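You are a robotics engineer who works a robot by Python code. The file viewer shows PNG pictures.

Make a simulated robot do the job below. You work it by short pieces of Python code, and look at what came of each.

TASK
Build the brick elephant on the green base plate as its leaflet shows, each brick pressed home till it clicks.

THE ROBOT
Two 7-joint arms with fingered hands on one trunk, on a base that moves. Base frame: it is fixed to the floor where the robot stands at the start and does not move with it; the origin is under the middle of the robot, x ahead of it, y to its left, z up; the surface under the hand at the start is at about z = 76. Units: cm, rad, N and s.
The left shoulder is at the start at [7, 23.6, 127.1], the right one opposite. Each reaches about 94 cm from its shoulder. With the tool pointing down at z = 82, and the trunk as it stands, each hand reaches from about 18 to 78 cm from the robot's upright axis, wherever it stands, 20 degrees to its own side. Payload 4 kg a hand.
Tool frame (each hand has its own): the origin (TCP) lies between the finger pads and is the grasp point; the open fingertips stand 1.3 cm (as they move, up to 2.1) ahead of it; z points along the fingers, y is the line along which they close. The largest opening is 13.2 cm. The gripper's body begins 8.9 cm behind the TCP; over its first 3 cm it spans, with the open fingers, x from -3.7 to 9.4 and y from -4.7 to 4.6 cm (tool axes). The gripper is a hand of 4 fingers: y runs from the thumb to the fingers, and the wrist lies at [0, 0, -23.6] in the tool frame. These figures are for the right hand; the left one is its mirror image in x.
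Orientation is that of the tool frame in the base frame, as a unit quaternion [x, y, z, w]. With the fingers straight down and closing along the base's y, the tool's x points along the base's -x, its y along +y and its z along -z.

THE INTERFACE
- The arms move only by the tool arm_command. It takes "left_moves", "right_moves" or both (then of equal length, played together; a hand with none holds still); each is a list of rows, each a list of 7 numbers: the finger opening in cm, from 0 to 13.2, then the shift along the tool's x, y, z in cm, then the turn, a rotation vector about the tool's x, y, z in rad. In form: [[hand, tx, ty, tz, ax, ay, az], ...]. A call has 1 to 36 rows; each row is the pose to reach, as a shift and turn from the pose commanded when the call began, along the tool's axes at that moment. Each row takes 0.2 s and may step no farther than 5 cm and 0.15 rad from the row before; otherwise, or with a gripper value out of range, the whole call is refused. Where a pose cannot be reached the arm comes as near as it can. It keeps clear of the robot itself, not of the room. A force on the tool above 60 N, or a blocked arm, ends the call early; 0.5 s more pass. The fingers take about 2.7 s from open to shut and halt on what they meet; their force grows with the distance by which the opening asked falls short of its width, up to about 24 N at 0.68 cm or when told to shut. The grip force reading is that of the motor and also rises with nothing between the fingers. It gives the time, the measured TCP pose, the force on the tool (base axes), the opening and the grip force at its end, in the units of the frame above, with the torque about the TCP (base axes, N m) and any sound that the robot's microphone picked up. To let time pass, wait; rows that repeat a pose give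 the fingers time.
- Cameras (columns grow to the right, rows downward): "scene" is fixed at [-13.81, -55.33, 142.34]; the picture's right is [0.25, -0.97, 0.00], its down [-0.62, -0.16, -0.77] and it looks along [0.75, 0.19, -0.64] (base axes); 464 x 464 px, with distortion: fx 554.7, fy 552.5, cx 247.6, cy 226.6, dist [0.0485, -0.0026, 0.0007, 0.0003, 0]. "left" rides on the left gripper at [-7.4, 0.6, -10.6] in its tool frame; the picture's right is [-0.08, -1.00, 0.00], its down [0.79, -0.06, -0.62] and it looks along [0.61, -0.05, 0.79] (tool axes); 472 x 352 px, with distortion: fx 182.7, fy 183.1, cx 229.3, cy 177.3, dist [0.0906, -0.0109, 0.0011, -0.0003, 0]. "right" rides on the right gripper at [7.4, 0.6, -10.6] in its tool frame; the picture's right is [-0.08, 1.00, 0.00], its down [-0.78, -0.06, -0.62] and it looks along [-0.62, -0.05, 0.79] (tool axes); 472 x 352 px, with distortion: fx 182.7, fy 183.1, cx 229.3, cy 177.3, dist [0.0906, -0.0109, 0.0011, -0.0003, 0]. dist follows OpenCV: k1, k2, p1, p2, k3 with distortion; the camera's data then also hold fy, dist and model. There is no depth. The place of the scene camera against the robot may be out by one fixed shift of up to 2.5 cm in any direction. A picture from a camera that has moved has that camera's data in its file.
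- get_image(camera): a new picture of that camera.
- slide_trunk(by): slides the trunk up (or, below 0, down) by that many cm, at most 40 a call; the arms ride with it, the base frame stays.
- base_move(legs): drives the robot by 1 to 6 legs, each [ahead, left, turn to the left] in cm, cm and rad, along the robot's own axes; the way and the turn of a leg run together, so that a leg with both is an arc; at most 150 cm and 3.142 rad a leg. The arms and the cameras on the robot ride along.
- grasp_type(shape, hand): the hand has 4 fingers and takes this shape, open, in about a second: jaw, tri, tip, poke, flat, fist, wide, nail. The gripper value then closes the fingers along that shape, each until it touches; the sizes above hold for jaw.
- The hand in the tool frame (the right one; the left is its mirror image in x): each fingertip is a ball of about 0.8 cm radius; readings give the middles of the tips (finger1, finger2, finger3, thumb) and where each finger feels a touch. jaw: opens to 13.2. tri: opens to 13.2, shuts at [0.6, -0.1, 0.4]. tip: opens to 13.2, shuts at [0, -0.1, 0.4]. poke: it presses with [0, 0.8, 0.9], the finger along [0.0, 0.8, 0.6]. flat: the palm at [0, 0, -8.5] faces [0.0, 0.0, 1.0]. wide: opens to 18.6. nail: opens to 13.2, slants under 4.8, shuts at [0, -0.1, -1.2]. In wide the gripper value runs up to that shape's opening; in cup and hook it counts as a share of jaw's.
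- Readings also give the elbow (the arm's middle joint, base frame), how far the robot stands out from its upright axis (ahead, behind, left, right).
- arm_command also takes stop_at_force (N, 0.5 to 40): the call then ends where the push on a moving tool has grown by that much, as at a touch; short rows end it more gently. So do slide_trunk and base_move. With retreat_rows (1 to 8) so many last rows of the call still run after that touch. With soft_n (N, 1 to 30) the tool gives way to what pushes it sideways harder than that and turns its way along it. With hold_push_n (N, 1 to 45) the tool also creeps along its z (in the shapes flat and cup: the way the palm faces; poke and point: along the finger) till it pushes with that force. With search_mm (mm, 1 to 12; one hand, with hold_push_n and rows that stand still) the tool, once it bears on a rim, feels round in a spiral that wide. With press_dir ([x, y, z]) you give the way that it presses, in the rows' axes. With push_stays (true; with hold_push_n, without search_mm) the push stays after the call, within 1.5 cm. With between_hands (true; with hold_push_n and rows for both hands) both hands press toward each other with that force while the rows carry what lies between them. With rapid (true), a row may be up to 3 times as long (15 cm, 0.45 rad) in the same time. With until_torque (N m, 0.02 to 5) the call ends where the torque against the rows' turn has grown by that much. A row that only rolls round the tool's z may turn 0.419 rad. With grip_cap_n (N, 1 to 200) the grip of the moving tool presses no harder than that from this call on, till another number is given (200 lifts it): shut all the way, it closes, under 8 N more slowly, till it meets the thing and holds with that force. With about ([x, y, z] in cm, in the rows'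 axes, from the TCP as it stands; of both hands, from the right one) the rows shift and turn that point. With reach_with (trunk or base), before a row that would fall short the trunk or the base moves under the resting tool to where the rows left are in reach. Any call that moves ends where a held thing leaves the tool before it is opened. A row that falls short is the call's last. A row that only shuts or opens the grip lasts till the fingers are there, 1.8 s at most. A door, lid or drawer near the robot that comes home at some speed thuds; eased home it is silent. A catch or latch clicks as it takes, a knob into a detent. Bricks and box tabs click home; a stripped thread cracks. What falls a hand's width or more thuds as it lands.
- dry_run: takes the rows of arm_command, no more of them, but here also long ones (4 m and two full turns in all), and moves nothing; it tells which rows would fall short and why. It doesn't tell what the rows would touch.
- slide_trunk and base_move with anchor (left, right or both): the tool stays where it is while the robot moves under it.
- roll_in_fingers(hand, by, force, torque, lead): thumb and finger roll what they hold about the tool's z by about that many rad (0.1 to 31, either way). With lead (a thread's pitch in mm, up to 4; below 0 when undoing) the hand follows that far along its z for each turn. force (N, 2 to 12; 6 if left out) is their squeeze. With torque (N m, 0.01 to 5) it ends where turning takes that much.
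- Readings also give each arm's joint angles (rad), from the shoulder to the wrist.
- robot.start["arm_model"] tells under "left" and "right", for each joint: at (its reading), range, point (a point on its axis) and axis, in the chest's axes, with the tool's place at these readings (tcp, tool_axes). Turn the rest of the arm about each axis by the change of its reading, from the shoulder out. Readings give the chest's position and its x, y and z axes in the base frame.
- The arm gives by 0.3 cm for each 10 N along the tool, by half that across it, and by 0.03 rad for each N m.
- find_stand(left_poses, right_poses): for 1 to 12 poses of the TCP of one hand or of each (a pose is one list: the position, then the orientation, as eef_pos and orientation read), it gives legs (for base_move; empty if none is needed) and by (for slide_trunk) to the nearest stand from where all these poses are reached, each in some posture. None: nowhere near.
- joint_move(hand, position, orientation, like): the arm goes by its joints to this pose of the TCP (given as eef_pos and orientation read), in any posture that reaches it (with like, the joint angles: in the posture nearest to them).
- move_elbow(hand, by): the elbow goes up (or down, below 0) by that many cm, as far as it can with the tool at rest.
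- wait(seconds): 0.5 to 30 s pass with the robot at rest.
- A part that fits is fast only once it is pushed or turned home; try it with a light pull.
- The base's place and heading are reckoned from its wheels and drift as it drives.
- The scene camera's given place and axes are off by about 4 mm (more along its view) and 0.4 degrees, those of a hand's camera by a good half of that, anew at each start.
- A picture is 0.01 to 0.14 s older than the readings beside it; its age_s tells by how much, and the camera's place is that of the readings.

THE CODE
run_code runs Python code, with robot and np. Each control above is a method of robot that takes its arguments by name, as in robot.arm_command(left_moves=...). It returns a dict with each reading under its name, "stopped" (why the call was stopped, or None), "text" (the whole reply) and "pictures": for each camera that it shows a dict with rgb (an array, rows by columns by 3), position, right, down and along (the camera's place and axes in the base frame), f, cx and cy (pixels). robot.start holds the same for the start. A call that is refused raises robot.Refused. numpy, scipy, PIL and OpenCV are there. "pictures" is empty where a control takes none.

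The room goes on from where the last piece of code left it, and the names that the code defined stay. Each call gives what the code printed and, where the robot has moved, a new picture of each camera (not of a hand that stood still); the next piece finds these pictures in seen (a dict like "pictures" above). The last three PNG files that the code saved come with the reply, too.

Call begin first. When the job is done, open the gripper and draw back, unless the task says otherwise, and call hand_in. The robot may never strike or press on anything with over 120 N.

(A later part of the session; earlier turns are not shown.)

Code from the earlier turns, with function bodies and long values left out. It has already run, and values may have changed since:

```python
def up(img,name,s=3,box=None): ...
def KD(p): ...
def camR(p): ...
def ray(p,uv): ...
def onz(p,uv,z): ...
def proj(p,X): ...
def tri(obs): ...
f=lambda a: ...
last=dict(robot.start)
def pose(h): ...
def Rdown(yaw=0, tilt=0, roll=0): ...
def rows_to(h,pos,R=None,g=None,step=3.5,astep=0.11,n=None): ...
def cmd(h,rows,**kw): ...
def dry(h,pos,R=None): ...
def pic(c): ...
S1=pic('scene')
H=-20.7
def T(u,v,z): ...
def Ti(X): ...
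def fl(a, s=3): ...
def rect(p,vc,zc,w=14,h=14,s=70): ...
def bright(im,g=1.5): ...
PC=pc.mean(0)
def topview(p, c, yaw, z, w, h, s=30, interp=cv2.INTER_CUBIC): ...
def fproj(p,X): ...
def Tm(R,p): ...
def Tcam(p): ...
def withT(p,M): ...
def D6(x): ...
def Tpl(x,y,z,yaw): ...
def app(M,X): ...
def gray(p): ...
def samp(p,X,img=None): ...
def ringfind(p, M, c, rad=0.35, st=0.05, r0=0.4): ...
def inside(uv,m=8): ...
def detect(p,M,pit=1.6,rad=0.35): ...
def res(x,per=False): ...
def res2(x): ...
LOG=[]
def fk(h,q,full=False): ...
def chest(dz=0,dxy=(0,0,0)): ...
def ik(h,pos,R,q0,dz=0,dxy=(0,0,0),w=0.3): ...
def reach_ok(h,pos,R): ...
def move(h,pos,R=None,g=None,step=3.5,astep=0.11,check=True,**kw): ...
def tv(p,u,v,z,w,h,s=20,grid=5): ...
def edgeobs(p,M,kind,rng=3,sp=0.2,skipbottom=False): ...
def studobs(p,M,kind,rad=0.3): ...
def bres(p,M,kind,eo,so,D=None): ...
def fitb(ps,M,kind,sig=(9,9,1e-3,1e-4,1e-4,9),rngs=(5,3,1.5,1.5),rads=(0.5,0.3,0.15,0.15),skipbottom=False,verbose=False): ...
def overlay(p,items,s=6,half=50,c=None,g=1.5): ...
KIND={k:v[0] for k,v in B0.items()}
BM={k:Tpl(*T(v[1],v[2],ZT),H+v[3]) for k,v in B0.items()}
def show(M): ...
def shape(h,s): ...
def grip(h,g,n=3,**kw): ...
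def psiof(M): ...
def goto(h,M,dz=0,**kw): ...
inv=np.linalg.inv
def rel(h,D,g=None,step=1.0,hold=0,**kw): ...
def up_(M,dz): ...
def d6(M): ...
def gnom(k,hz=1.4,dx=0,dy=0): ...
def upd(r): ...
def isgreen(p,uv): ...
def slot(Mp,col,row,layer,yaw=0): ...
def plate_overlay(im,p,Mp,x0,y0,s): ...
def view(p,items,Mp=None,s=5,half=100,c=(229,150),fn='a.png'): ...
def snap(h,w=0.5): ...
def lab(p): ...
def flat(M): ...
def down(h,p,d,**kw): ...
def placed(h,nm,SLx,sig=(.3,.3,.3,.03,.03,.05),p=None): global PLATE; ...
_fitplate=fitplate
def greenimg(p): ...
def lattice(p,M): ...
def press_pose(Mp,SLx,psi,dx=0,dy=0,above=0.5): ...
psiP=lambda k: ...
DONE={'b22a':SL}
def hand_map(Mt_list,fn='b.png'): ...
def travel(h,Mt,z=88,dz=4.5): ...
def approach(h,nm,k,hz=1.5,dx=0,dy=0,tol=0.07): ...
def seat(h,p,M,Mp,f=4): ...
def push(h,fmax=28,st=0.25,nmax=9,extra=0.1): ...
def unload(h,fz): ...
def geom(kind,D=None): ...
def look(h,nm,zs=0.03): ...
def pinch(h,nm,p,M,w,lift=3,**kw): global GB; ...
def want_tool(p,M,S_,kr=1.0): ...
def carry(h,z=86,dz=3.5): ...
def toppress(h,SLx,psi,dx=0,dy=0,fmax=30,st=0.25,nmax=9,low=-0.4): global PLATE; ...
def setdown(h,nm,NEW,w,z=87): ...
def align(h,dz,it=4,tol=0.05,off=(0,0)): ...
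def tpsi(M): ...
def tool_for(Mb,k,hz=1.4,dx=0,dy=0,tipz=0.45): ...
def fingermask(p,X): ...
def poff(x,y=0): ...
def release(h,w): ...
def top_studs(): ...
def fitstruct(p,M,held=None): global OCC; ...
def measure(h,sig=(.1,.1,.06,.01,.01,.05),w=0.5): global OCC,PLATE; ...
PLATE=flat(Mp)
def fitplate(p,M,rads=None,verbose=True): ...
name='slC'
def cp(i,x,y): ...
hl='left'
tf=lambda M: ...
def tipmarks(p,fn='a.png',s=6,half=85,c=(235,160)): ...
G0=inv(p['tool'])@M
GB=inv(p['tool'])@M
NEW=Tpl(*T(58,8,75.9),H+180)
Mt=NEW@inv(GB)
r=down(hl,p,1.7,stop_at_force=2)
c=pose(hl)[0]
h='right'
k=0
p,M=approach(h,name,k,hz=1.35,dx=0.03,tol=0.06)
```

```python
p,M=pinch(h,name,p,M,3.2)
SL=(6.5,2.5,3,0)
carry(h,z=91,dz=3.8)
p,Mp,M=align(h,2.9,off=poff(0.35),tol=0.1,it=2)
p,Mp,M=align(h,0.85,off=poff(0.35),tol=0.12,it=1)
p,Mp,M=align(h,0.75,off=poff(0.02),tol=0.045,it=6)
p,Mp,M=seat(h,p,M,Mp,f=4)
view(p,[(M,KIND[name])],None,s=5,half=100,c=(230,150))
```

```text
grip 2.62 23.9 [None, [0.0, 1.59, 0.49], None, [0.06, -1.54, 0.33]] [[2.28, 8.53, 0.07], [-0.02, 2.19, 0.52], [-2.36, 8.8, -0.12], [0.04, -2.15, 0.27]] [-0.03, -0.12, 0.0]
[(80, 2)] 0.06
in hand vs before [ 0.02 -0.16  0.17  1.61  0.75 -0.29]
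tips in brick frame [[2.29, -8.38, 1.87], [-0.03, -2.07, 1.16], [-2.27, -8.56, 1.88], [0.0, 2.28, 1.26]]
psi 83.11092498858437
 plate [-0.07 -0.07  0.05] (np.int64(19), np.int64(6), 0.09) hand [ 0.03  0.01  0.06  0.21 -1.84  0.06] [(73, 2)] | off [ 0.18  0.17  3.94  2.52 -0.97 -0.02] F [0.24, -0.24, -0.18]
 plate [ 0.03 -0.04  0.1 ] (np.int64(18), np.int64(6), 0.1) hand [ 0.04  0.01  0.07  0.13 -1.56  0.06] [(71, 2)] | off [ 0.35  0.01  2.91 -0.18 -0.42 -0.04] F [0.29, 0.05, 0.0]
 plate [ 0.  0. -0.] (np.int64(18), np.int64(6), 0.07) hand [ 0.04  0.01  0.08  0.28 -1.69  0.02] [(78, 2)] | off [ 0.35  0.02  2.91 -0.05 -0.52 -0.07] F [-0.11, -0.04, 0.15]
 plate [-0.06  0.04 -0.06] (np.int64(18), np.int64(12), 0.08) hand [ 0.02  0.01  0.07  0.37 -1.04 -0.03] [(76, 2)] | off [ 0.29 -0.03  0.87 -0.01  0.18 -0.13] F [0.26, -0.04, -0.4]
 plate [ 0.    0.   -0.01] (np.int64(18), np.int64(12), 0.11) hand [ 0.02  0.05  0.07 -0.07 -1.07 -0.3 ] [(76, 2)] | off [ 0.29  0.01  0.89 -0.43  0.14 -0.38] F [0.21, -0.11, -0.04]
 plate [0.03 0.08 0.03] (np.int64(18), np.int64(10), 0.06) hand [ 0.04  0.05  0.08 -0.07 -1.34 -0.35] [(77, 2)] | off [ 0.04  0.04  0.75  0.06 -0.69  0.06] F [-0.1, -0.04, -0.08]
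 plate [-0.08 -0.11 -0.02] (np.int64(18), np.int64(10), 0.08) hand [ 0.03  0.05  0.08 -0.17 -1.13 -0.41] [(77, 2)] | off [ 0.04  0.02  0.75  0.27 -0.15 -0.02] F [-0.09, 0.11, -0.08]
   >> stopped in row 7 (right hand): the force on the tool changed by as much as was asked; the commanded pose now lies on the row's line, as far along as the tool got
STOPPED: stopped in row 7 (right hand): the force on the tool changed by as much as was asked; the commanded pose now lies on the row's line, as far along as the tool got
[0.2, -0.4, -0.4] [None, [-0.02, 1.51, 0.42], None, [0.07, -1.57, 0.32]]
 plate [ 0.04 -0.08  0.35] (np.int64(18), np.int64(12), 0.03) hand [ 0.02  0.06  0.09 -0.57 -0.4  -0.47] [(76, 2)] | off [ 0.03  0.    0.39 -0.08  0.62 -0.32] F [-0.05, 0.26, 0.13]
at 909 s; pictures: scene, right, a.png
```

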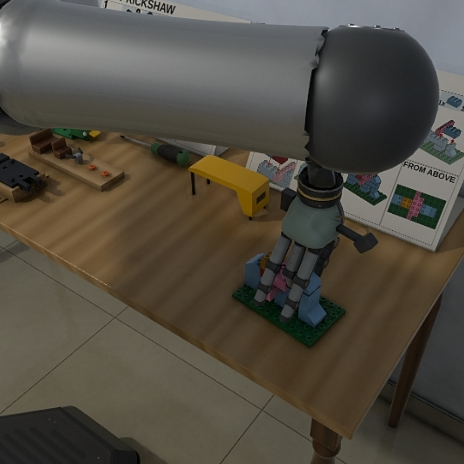

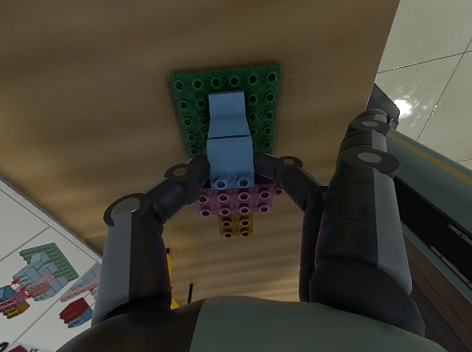

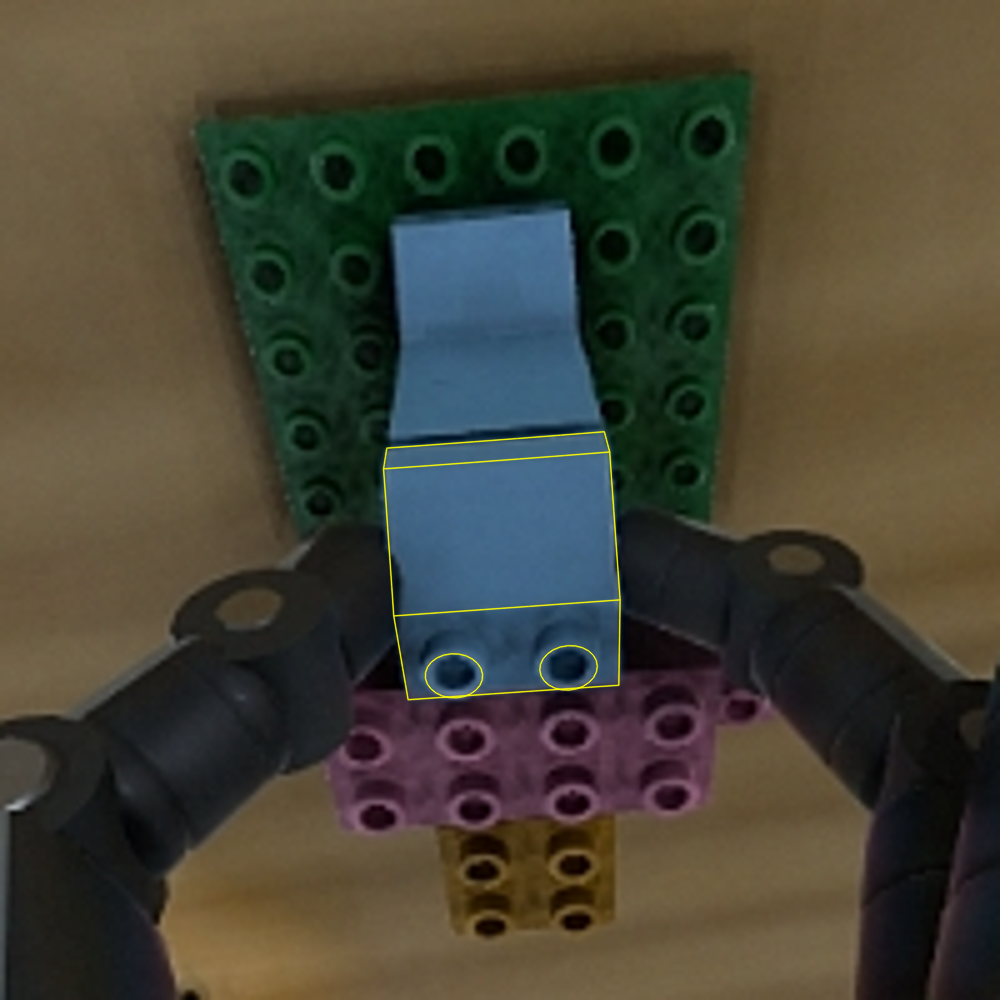

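```python
ck,tot,fz=push(h,15,st=0.15,nmax=11); print(ck)
p,Mp,M=measure(h,sig=(.2,.2,.2,.05,.05,.05))
view(p,[(M,KIND[name])],None,s=5,half=100,c=(230,150))
```

```text
[-0.56, -1.08, 2.53] [46.25, -51.49, 84.17] [-0.03, 0.01, 0.0] [[-0.01, 2.08, 0.52], [0.04, -2.15, 0.27]] 2.62
   [-1.05, -0.6, 6.88] [46.47, -51.48, 84.19] [-0.03, -0.02, -0.02] [[0.07, 2.14, 0.41], [0.04, -2.15, 0.27]] 2.63
   [-1.19, -1.12, 9.39] [46.53, -51.53, 84.04] [0.0, 0.02, -0.01] [[0.07, 2.14, 0.41], [-0.06, -2.23, 0.28]] 2.65
   [-1.39, -0.76, 9.2] [46.42, -51.5, 83.93] [-0.03, 0.03, 0.01] [[0.07, 2.14, 0.41], [-0.06, -2.23, 0.28]] 2.66
   [-2.14, -1.9, 11.62] [46.33, -51.39, 83.81] [-0.03, -0.04, -0.05] [[0.07, 2.14, 0.41], [-0.06, -2.23, 0.28]] 2.66
   [-2.38, -1.82, 12.38] [46.34, -51.39, 83.79] [0.0, 0.0, -0.02] [[0.07, 2.14, 0.41], [0.0, -2.09, 0.29]] 2.71
   >> heard: click
   [-2.84, -1.91, 15.56] [46.56, -51.56, 83.85] [-0.06, -0.04, -0.07] [[0.07, 2.14, 0.41], [0.0, -2.09, 0.29]] 2.74
True
 plate [ 0.01  0.05 -0.03] (np.int64(18), np.int64(12), 0.09) hand [ 0.09  0.02  0.22 -0.71 -2.57 -0.27] [(68, 2)] | off [ 0.07 -0.    0.09 -0.24 -1.36 -0.17] F [-2.71, -2.22, 14.96]
at 916 s; pictures: scene, right, a.png
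```

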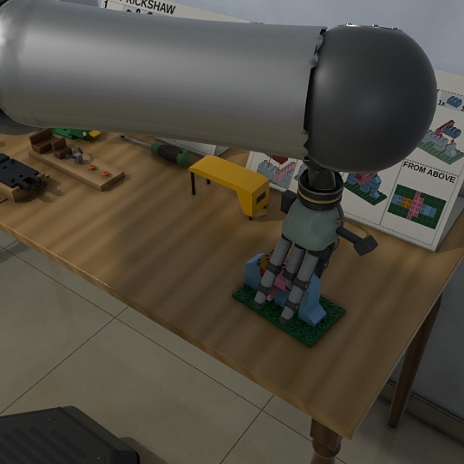

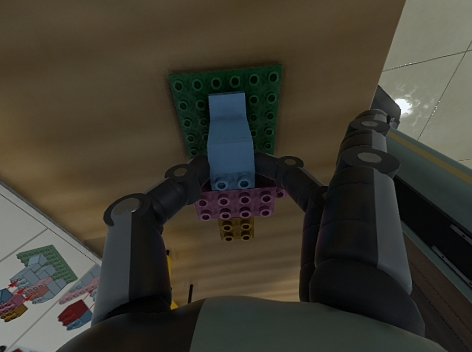

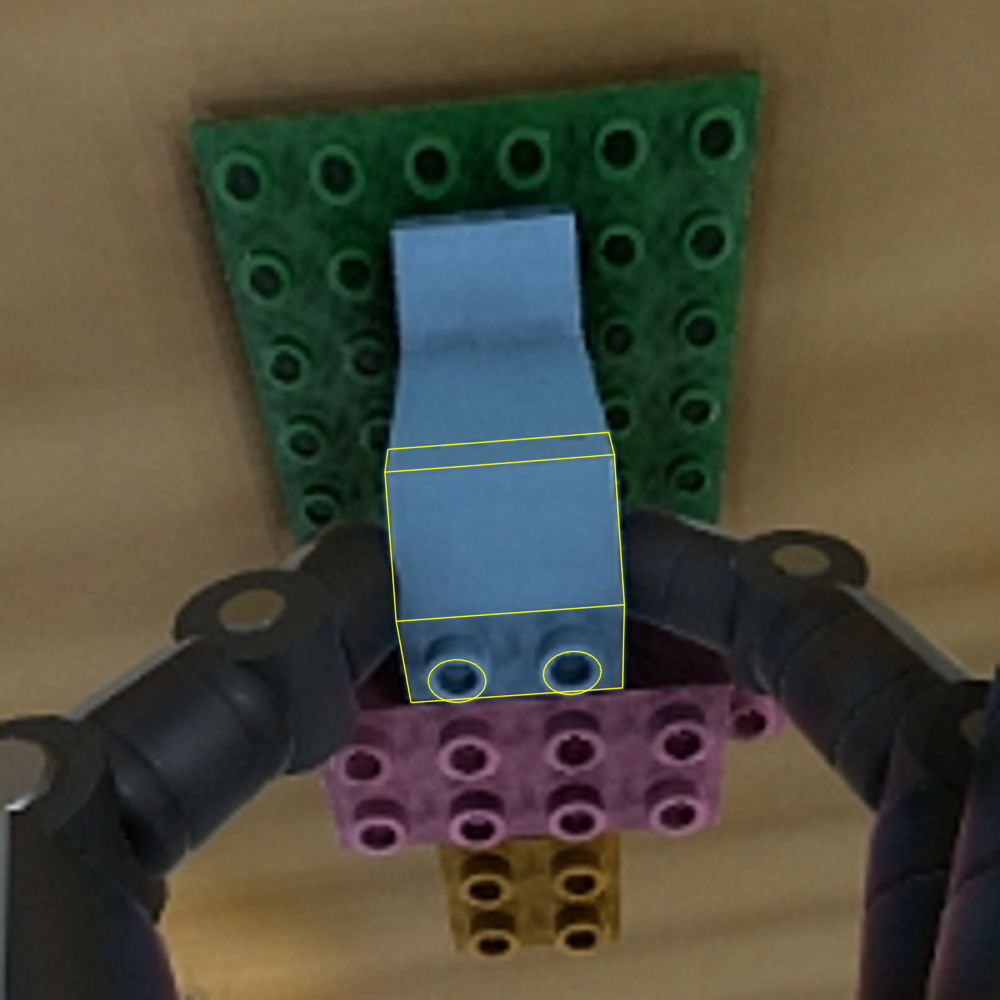

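```python
release(h,3.2); DONE[name]=SL
p=snap(h); Mp,nfo=fitstruct(p,PLATE); PLATE=flat(Mp); print(nfo,show(PLATE),Ti(PC))
c=pose(h)[0]; move(h,[c[0],c[1],91]); grip(h,13.2,3)
PCn=Ti(PLATE[:3,3]); INS=[]
move(h,T(54,-28,91),Rdown(H+psiP(3)))
move(h,T(53.5,-27.6,85),Rdown(H+psiP(3),15)); INS.append(snap(h))
Mp,nfo=fitstruct(INS[0],PLATE); print(nfo)
up(bright(INS[0]['rgb'][::-1,::-1].copy(),1.8),'a.png',6,(130,90,350,290))
```

```text
[-2.68, -2.33, 16.46]
unloaded [0.39, 0.81, 0.47]
(np.int64(20), np.int64(13), 0.09) [ 61.82 -28.56  77.   -96.76   0.     0.  ] [ 61.18 -34.14  76.5 ]
Traceback (most recent call last):
  File "code100", line 6, in <module>
    move(h,T(54,-28,91),Rdown(H+psiP(3)))
    ~~~~^^^^^^^^^^^^^^^^^^^^^^^^^^^^^^^^^
  File "code18", line 9, in move
    if not ok: raise RuntimeError(t)
               ^^^^^^^^^^^^^^^^^^^^^
RuntimeError: right hand would fall short: row 12 (row 12: joint 3, 5 at its end (1 is at the shoulder); short by 0.8 cm and 0.14 rad; another posture of the arm reaches the last pose; with reach_with the robot looks for a place from which the rows are in reach)
at 927 s; pictures: scene, right
```

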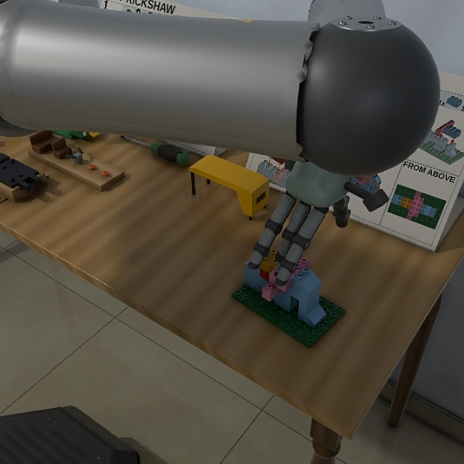

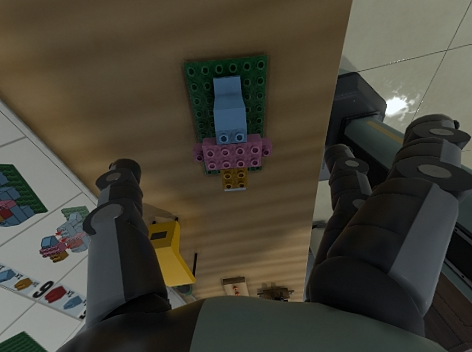

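```python
upd(robot.slide_trunk(by=4)); print(Ti(pose('right')[0]),Ti(pose('left')[0]))
r=upd(robot.base_move(legs=[[-4,-12,0]])); print(r['stopped'],r['robot x, y, heading'],Ti(pose('right')[0]))
shape(h,'jaw')
move(h,T(54,-28,92),Rdown(H+psiP(3)))
p=snap(h); PLATE=flat(_fitplate(p,PLATE)); print(lattice(p,PLATE)); Mp,nfo=fitstruct(p,PLATE); PLATE=flat(Mp); print(nfo,show(PLATE))
view(p,[(slot(Mp,*DONE[n]),KIND[n],(255,255,255)) for n in ('slB','yel','pink24','slC')],None,s=6,half=85,c=(230,150),fn='b.png')
move(h,T(53,-27.6,84),Rdown(H+psiP(3),15)); INS.append(snap(h))
up(bright(INS[0]['rgb'][::-1,::-1].copy(),1.8),'a.png',6,(130,60,350,260))
```

```text
[ 61.9  -31.89  95.05] [ 59.89  42.13 109.7 ]
None [16.94, -6.38, -0.361] [ 57.74 -43.98  95.04]
plate 11 0.07 [ 0.05  0.19  0.07 -0.01  0.06  0.14]
(0, 0)
(np.int64(20), np.int64(16), 0.08) [ 61.98 -28.64  77.1  -96.67   0.     0.  ]
at 937 s; pictures: scene, right, left, b.png, a.png
```

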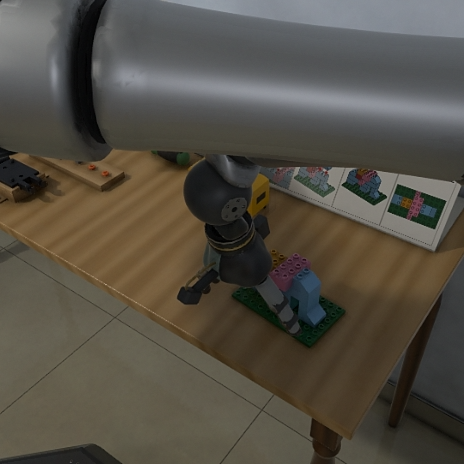

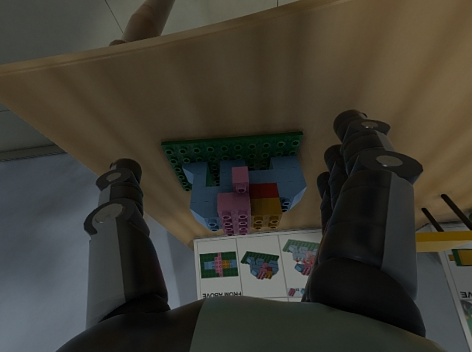

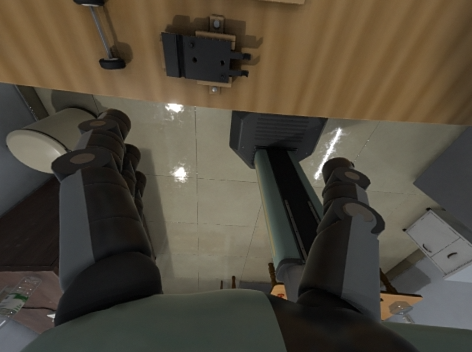

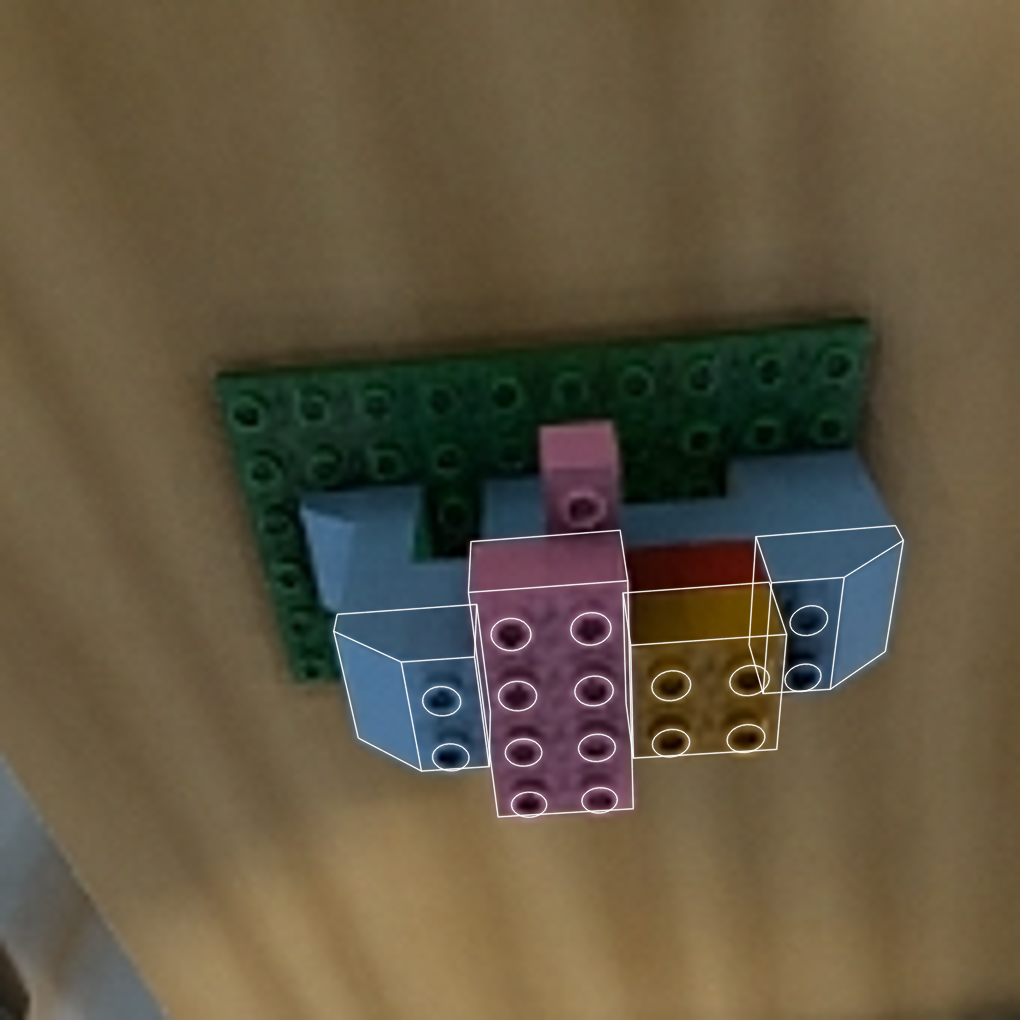

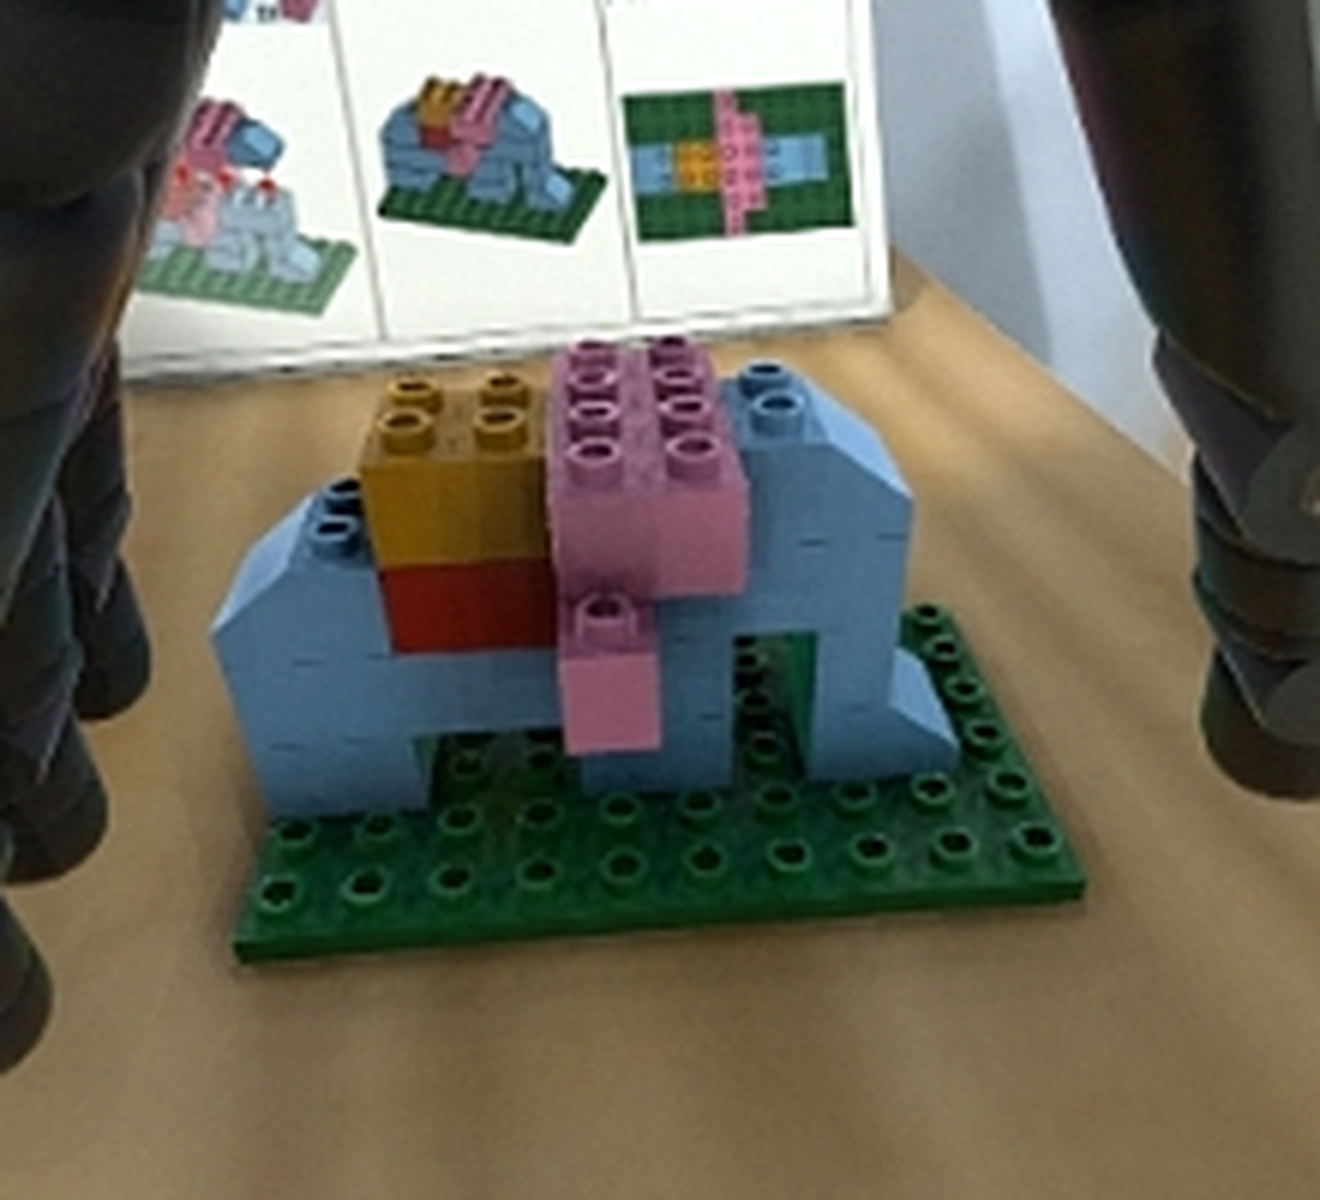

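```python
move(h,T(53,-27.6,92),Rdown(H+psiP(3)))
move(h,T(62,-28.6,93),Rdown(H+psiP(0)))
move(h,T(71,-29.7,92),Rdown(H+psiP(1)))
move(h,T(71,-29.7,85),Rdown(H+psiP(1),10)); INS.append(snap(h))
up(bright(INS[1]['rgb'][::-1,::-1].copy(),1.8),'a.png',6,(130,70,350,270))
move(h,T(71,-29.7,93),Rdown(H+psiP(1)))
shape(h,'tip'); grip(h,0,6)
Mq=Tm(Rdown(H+psiP(0)),app(PLATE,[-10.5,0,1.1]))
travel(h,Mq,z=93,dz=7)
p=snap(h); Mp,nfo=fitstruct(p,PLATE); PLATE=flat(Mp); print(nfo,show(PLATE))
```

```text
(np.int64(7), np.int64(4), 0.11) [ 61.85 -28.74  76.99 -96.74   0.     0.  ]
at 962 s; pictures: scene, right, a.png
```

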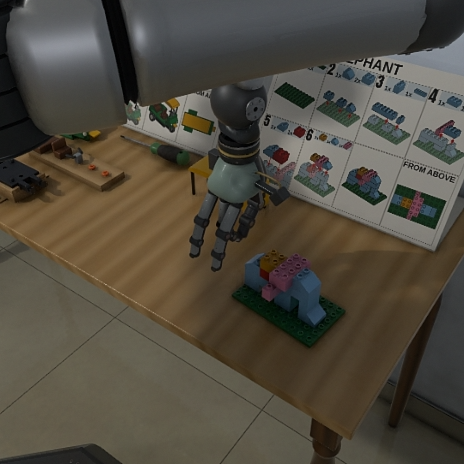

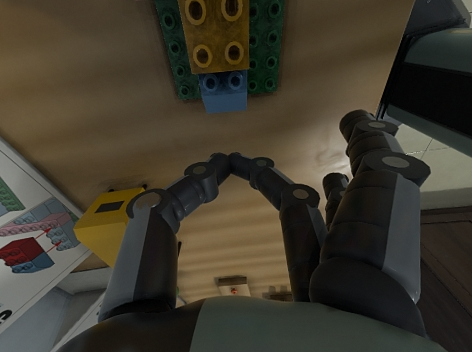

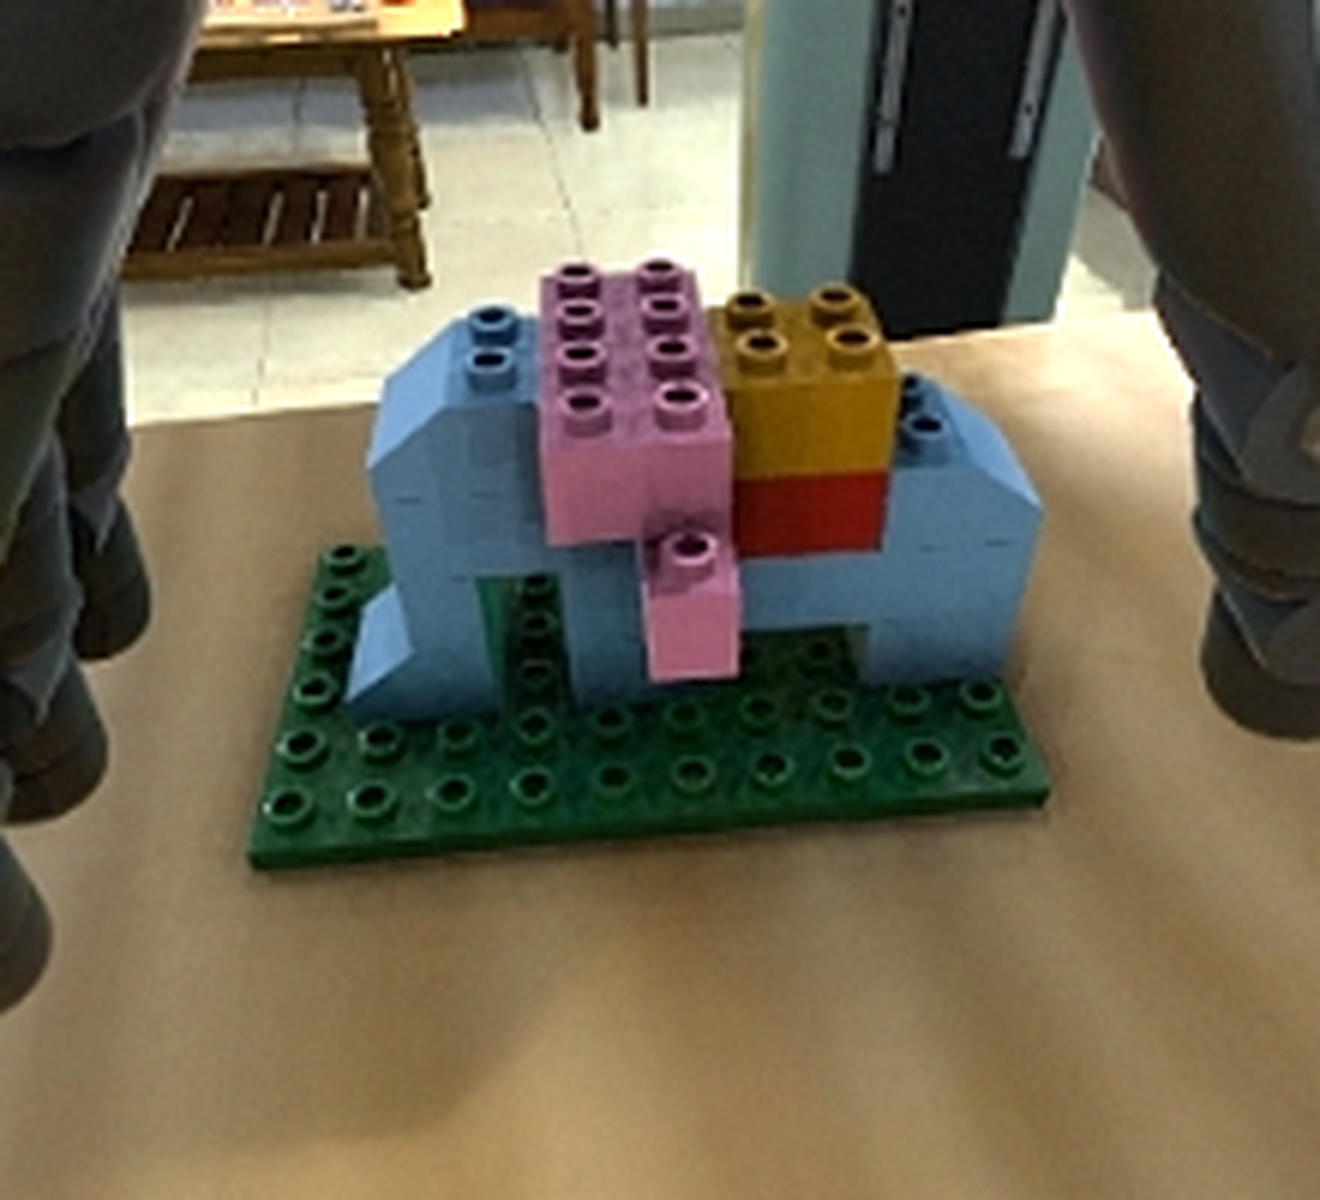

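```python
Mq=Tm(Rdown(H+psiP(0)),app(PLATE,[-10.5,0,1.1]))
r=rel(h,inv(p['tool'])@Mq,step=0.5,stop_at_force=2.5); print(r['right_contact_force'],r['right_eef_pos'])
assert not r['stopped']
r=rel(h,D6([4.4,0,0,0,0,0]),step=0.2,stop_at_force=3); print(r['right_contact_force'],r.get('right_touch'))
r=rel(h,D6([-2,0,0,0,0,0]),step=0.5)
r=rel(h,D6([0,0,-13,0,0,0]),step=2)
shape(h,'jaw')
move(h,T(56,-30.8,93),Rdown(H+psiP(3)))
p=snap(h); Pg=PLATE@Tpl(2.7,0,0,0); Pg=flat(_fitplate(p,Pg)); print(lattice(p,Pg)); Mp,nfo=fitstruct(p,Pg); print(nfo,show(Mp))
view(p,[(slot(Mp,*DONE[n]),KIND[n],(255,255,255)) for n in ('slB','yel','pink24','slC')],Mp,s=6,half=85,c=(230,140),fn='b.png')
```

```text
[-0.4, -0.8, -0.4] [52.64, -39.4, 78.11]
[0.0, 1.7, 0.0] None
plate 10 0.07 [-0.01 -0.31 -0.02  0.   -0.02 -1.5 ]
(0, 0)
(np.int64(17), np.int64(15), 0.08) [ 61.21 -31.37  76.99 -98.25  -0.01  -0.18]
at 978 s; pictures: scene, right, b.png
```

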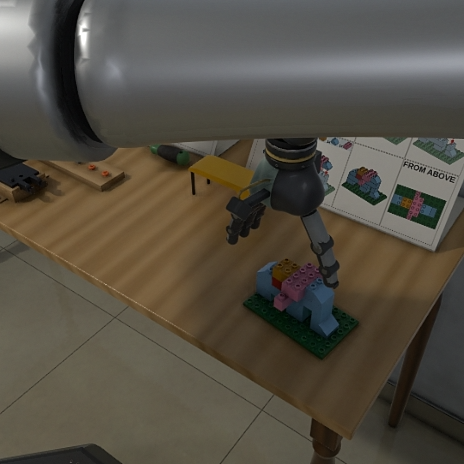

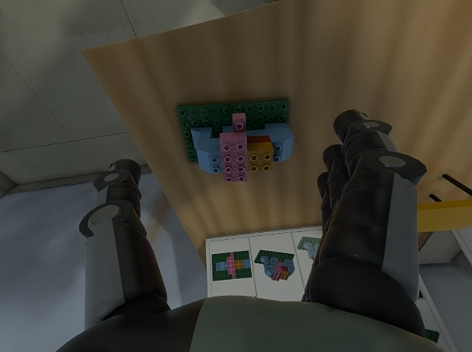

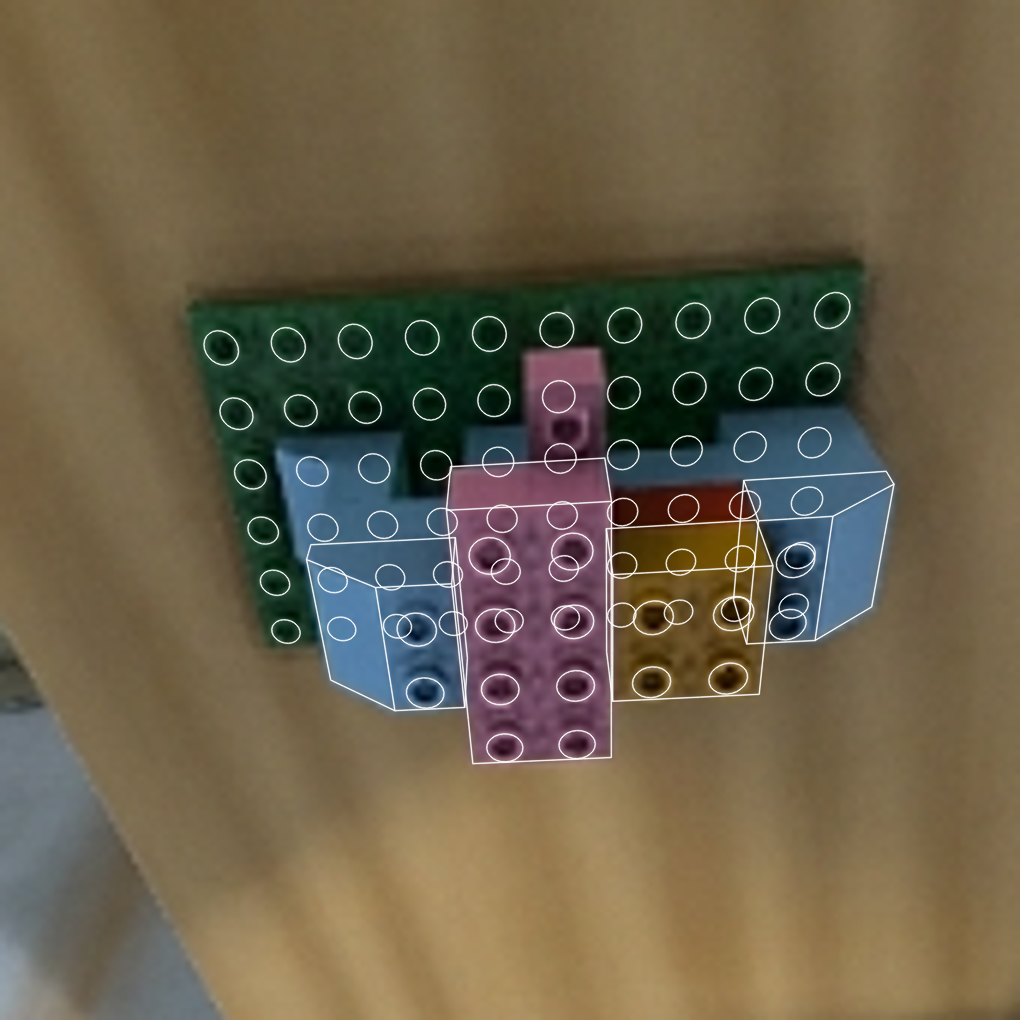

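```python
upd(robot.slide_trunk(by=8))
r=upd(robot.base_move(legs=[[-16,6,0]])); print(r['stopped'],r['right_finger_gap'],r['left_finger_gap'],Ti(pose('right')[0]),Ti(pose('left')[0]))
ok,t=reach_ok(h,T(42,-8,98),Rdown(H)); print(t)
if ok: move(h,T(42,-8,98),Rdown(H))
SF=snap('scene',2)
up(np.hstack([bright(S1['rgb'],1.3),bright(SF['rgb'],1.3)]),'a.png',2)
print('clicks',sum('heard: click' in t for t in LOG),'other sounds',{l for t in LOG for l in t.split('\n') if l.startswith('heard')})
```

```text
None 13.11 13.18 [ 39.59 -24.67 101.13] [ 39.45  36.19 117.98]
every row is in reach
clicks 12 other sounds {'heard: click'}
at 985 s; pictures: scene, right, left, a.png
```

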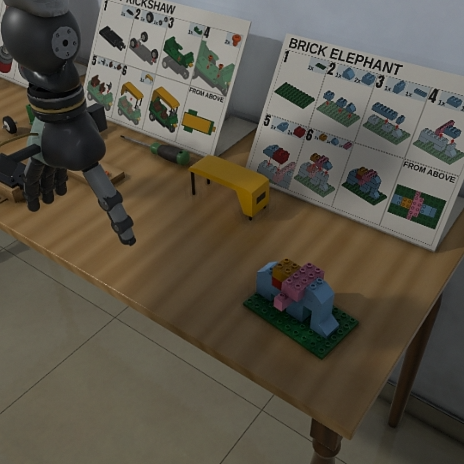

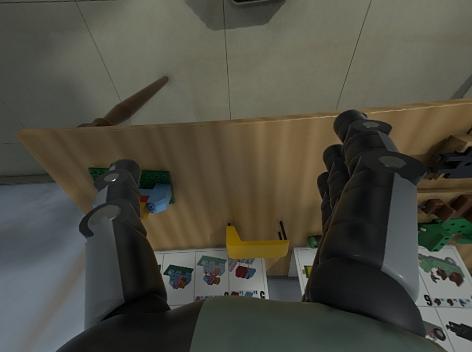

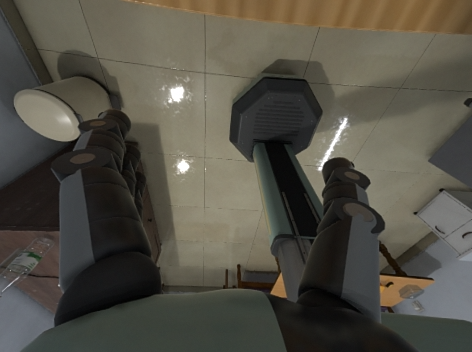

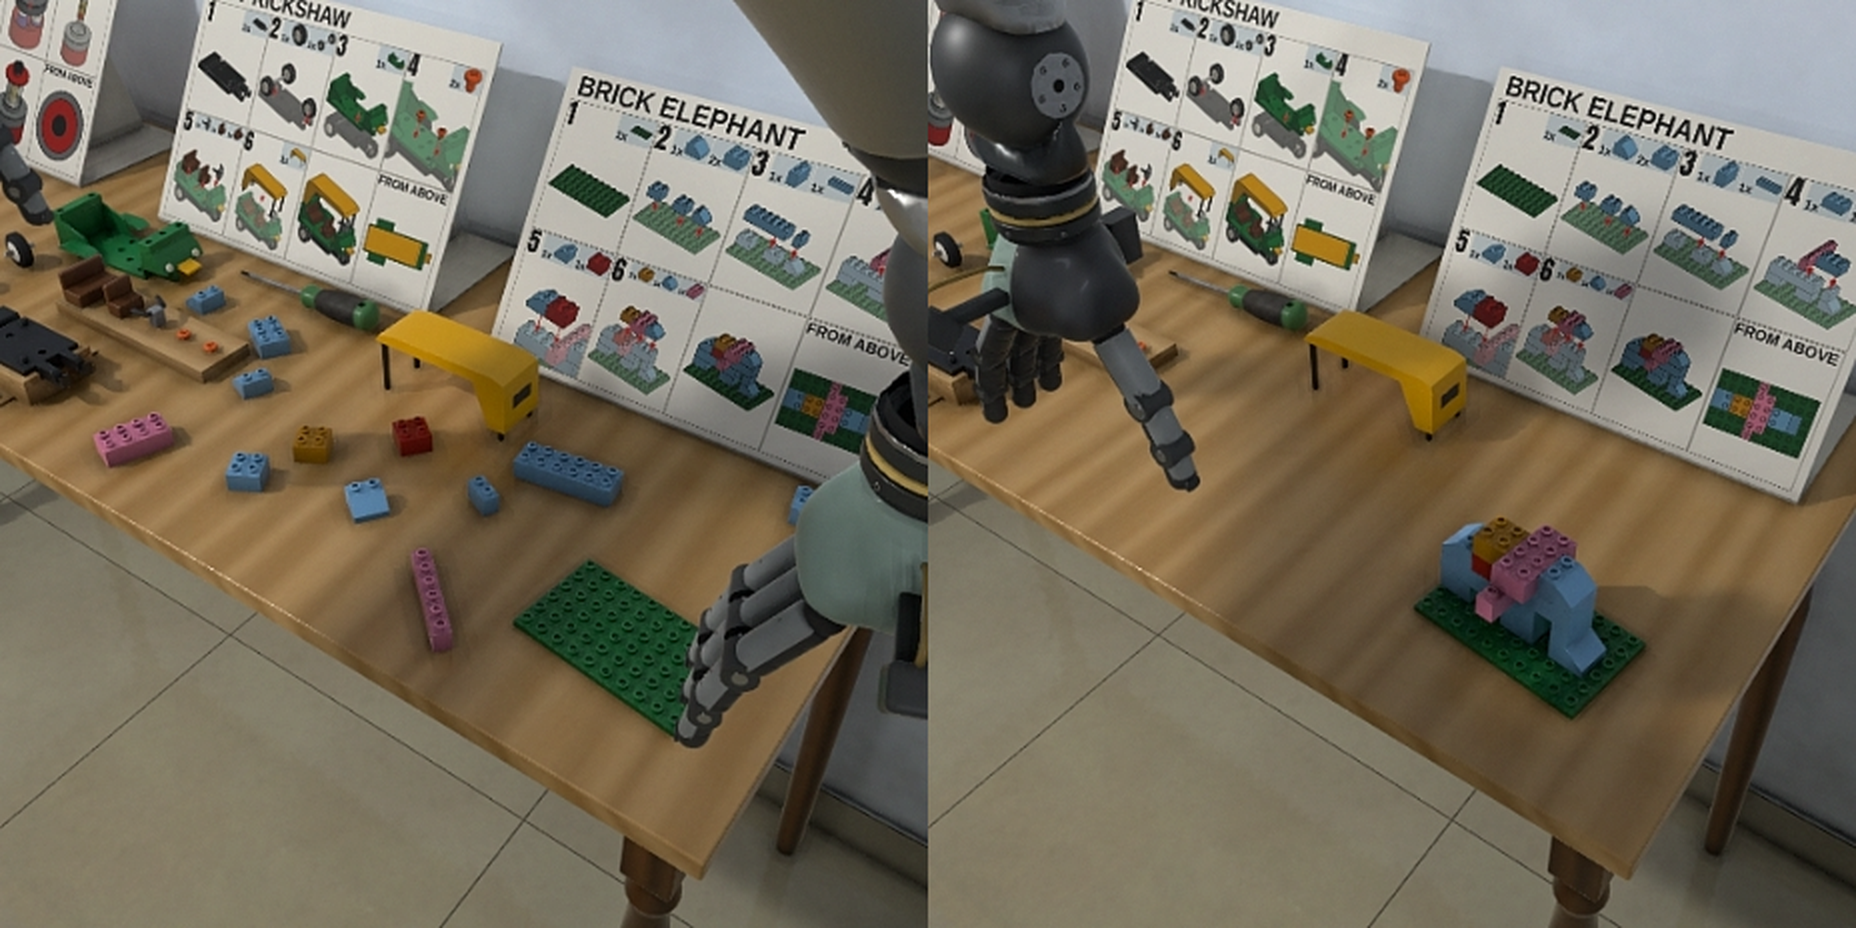

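Request:
hand_in()

```text
Handed in.
```

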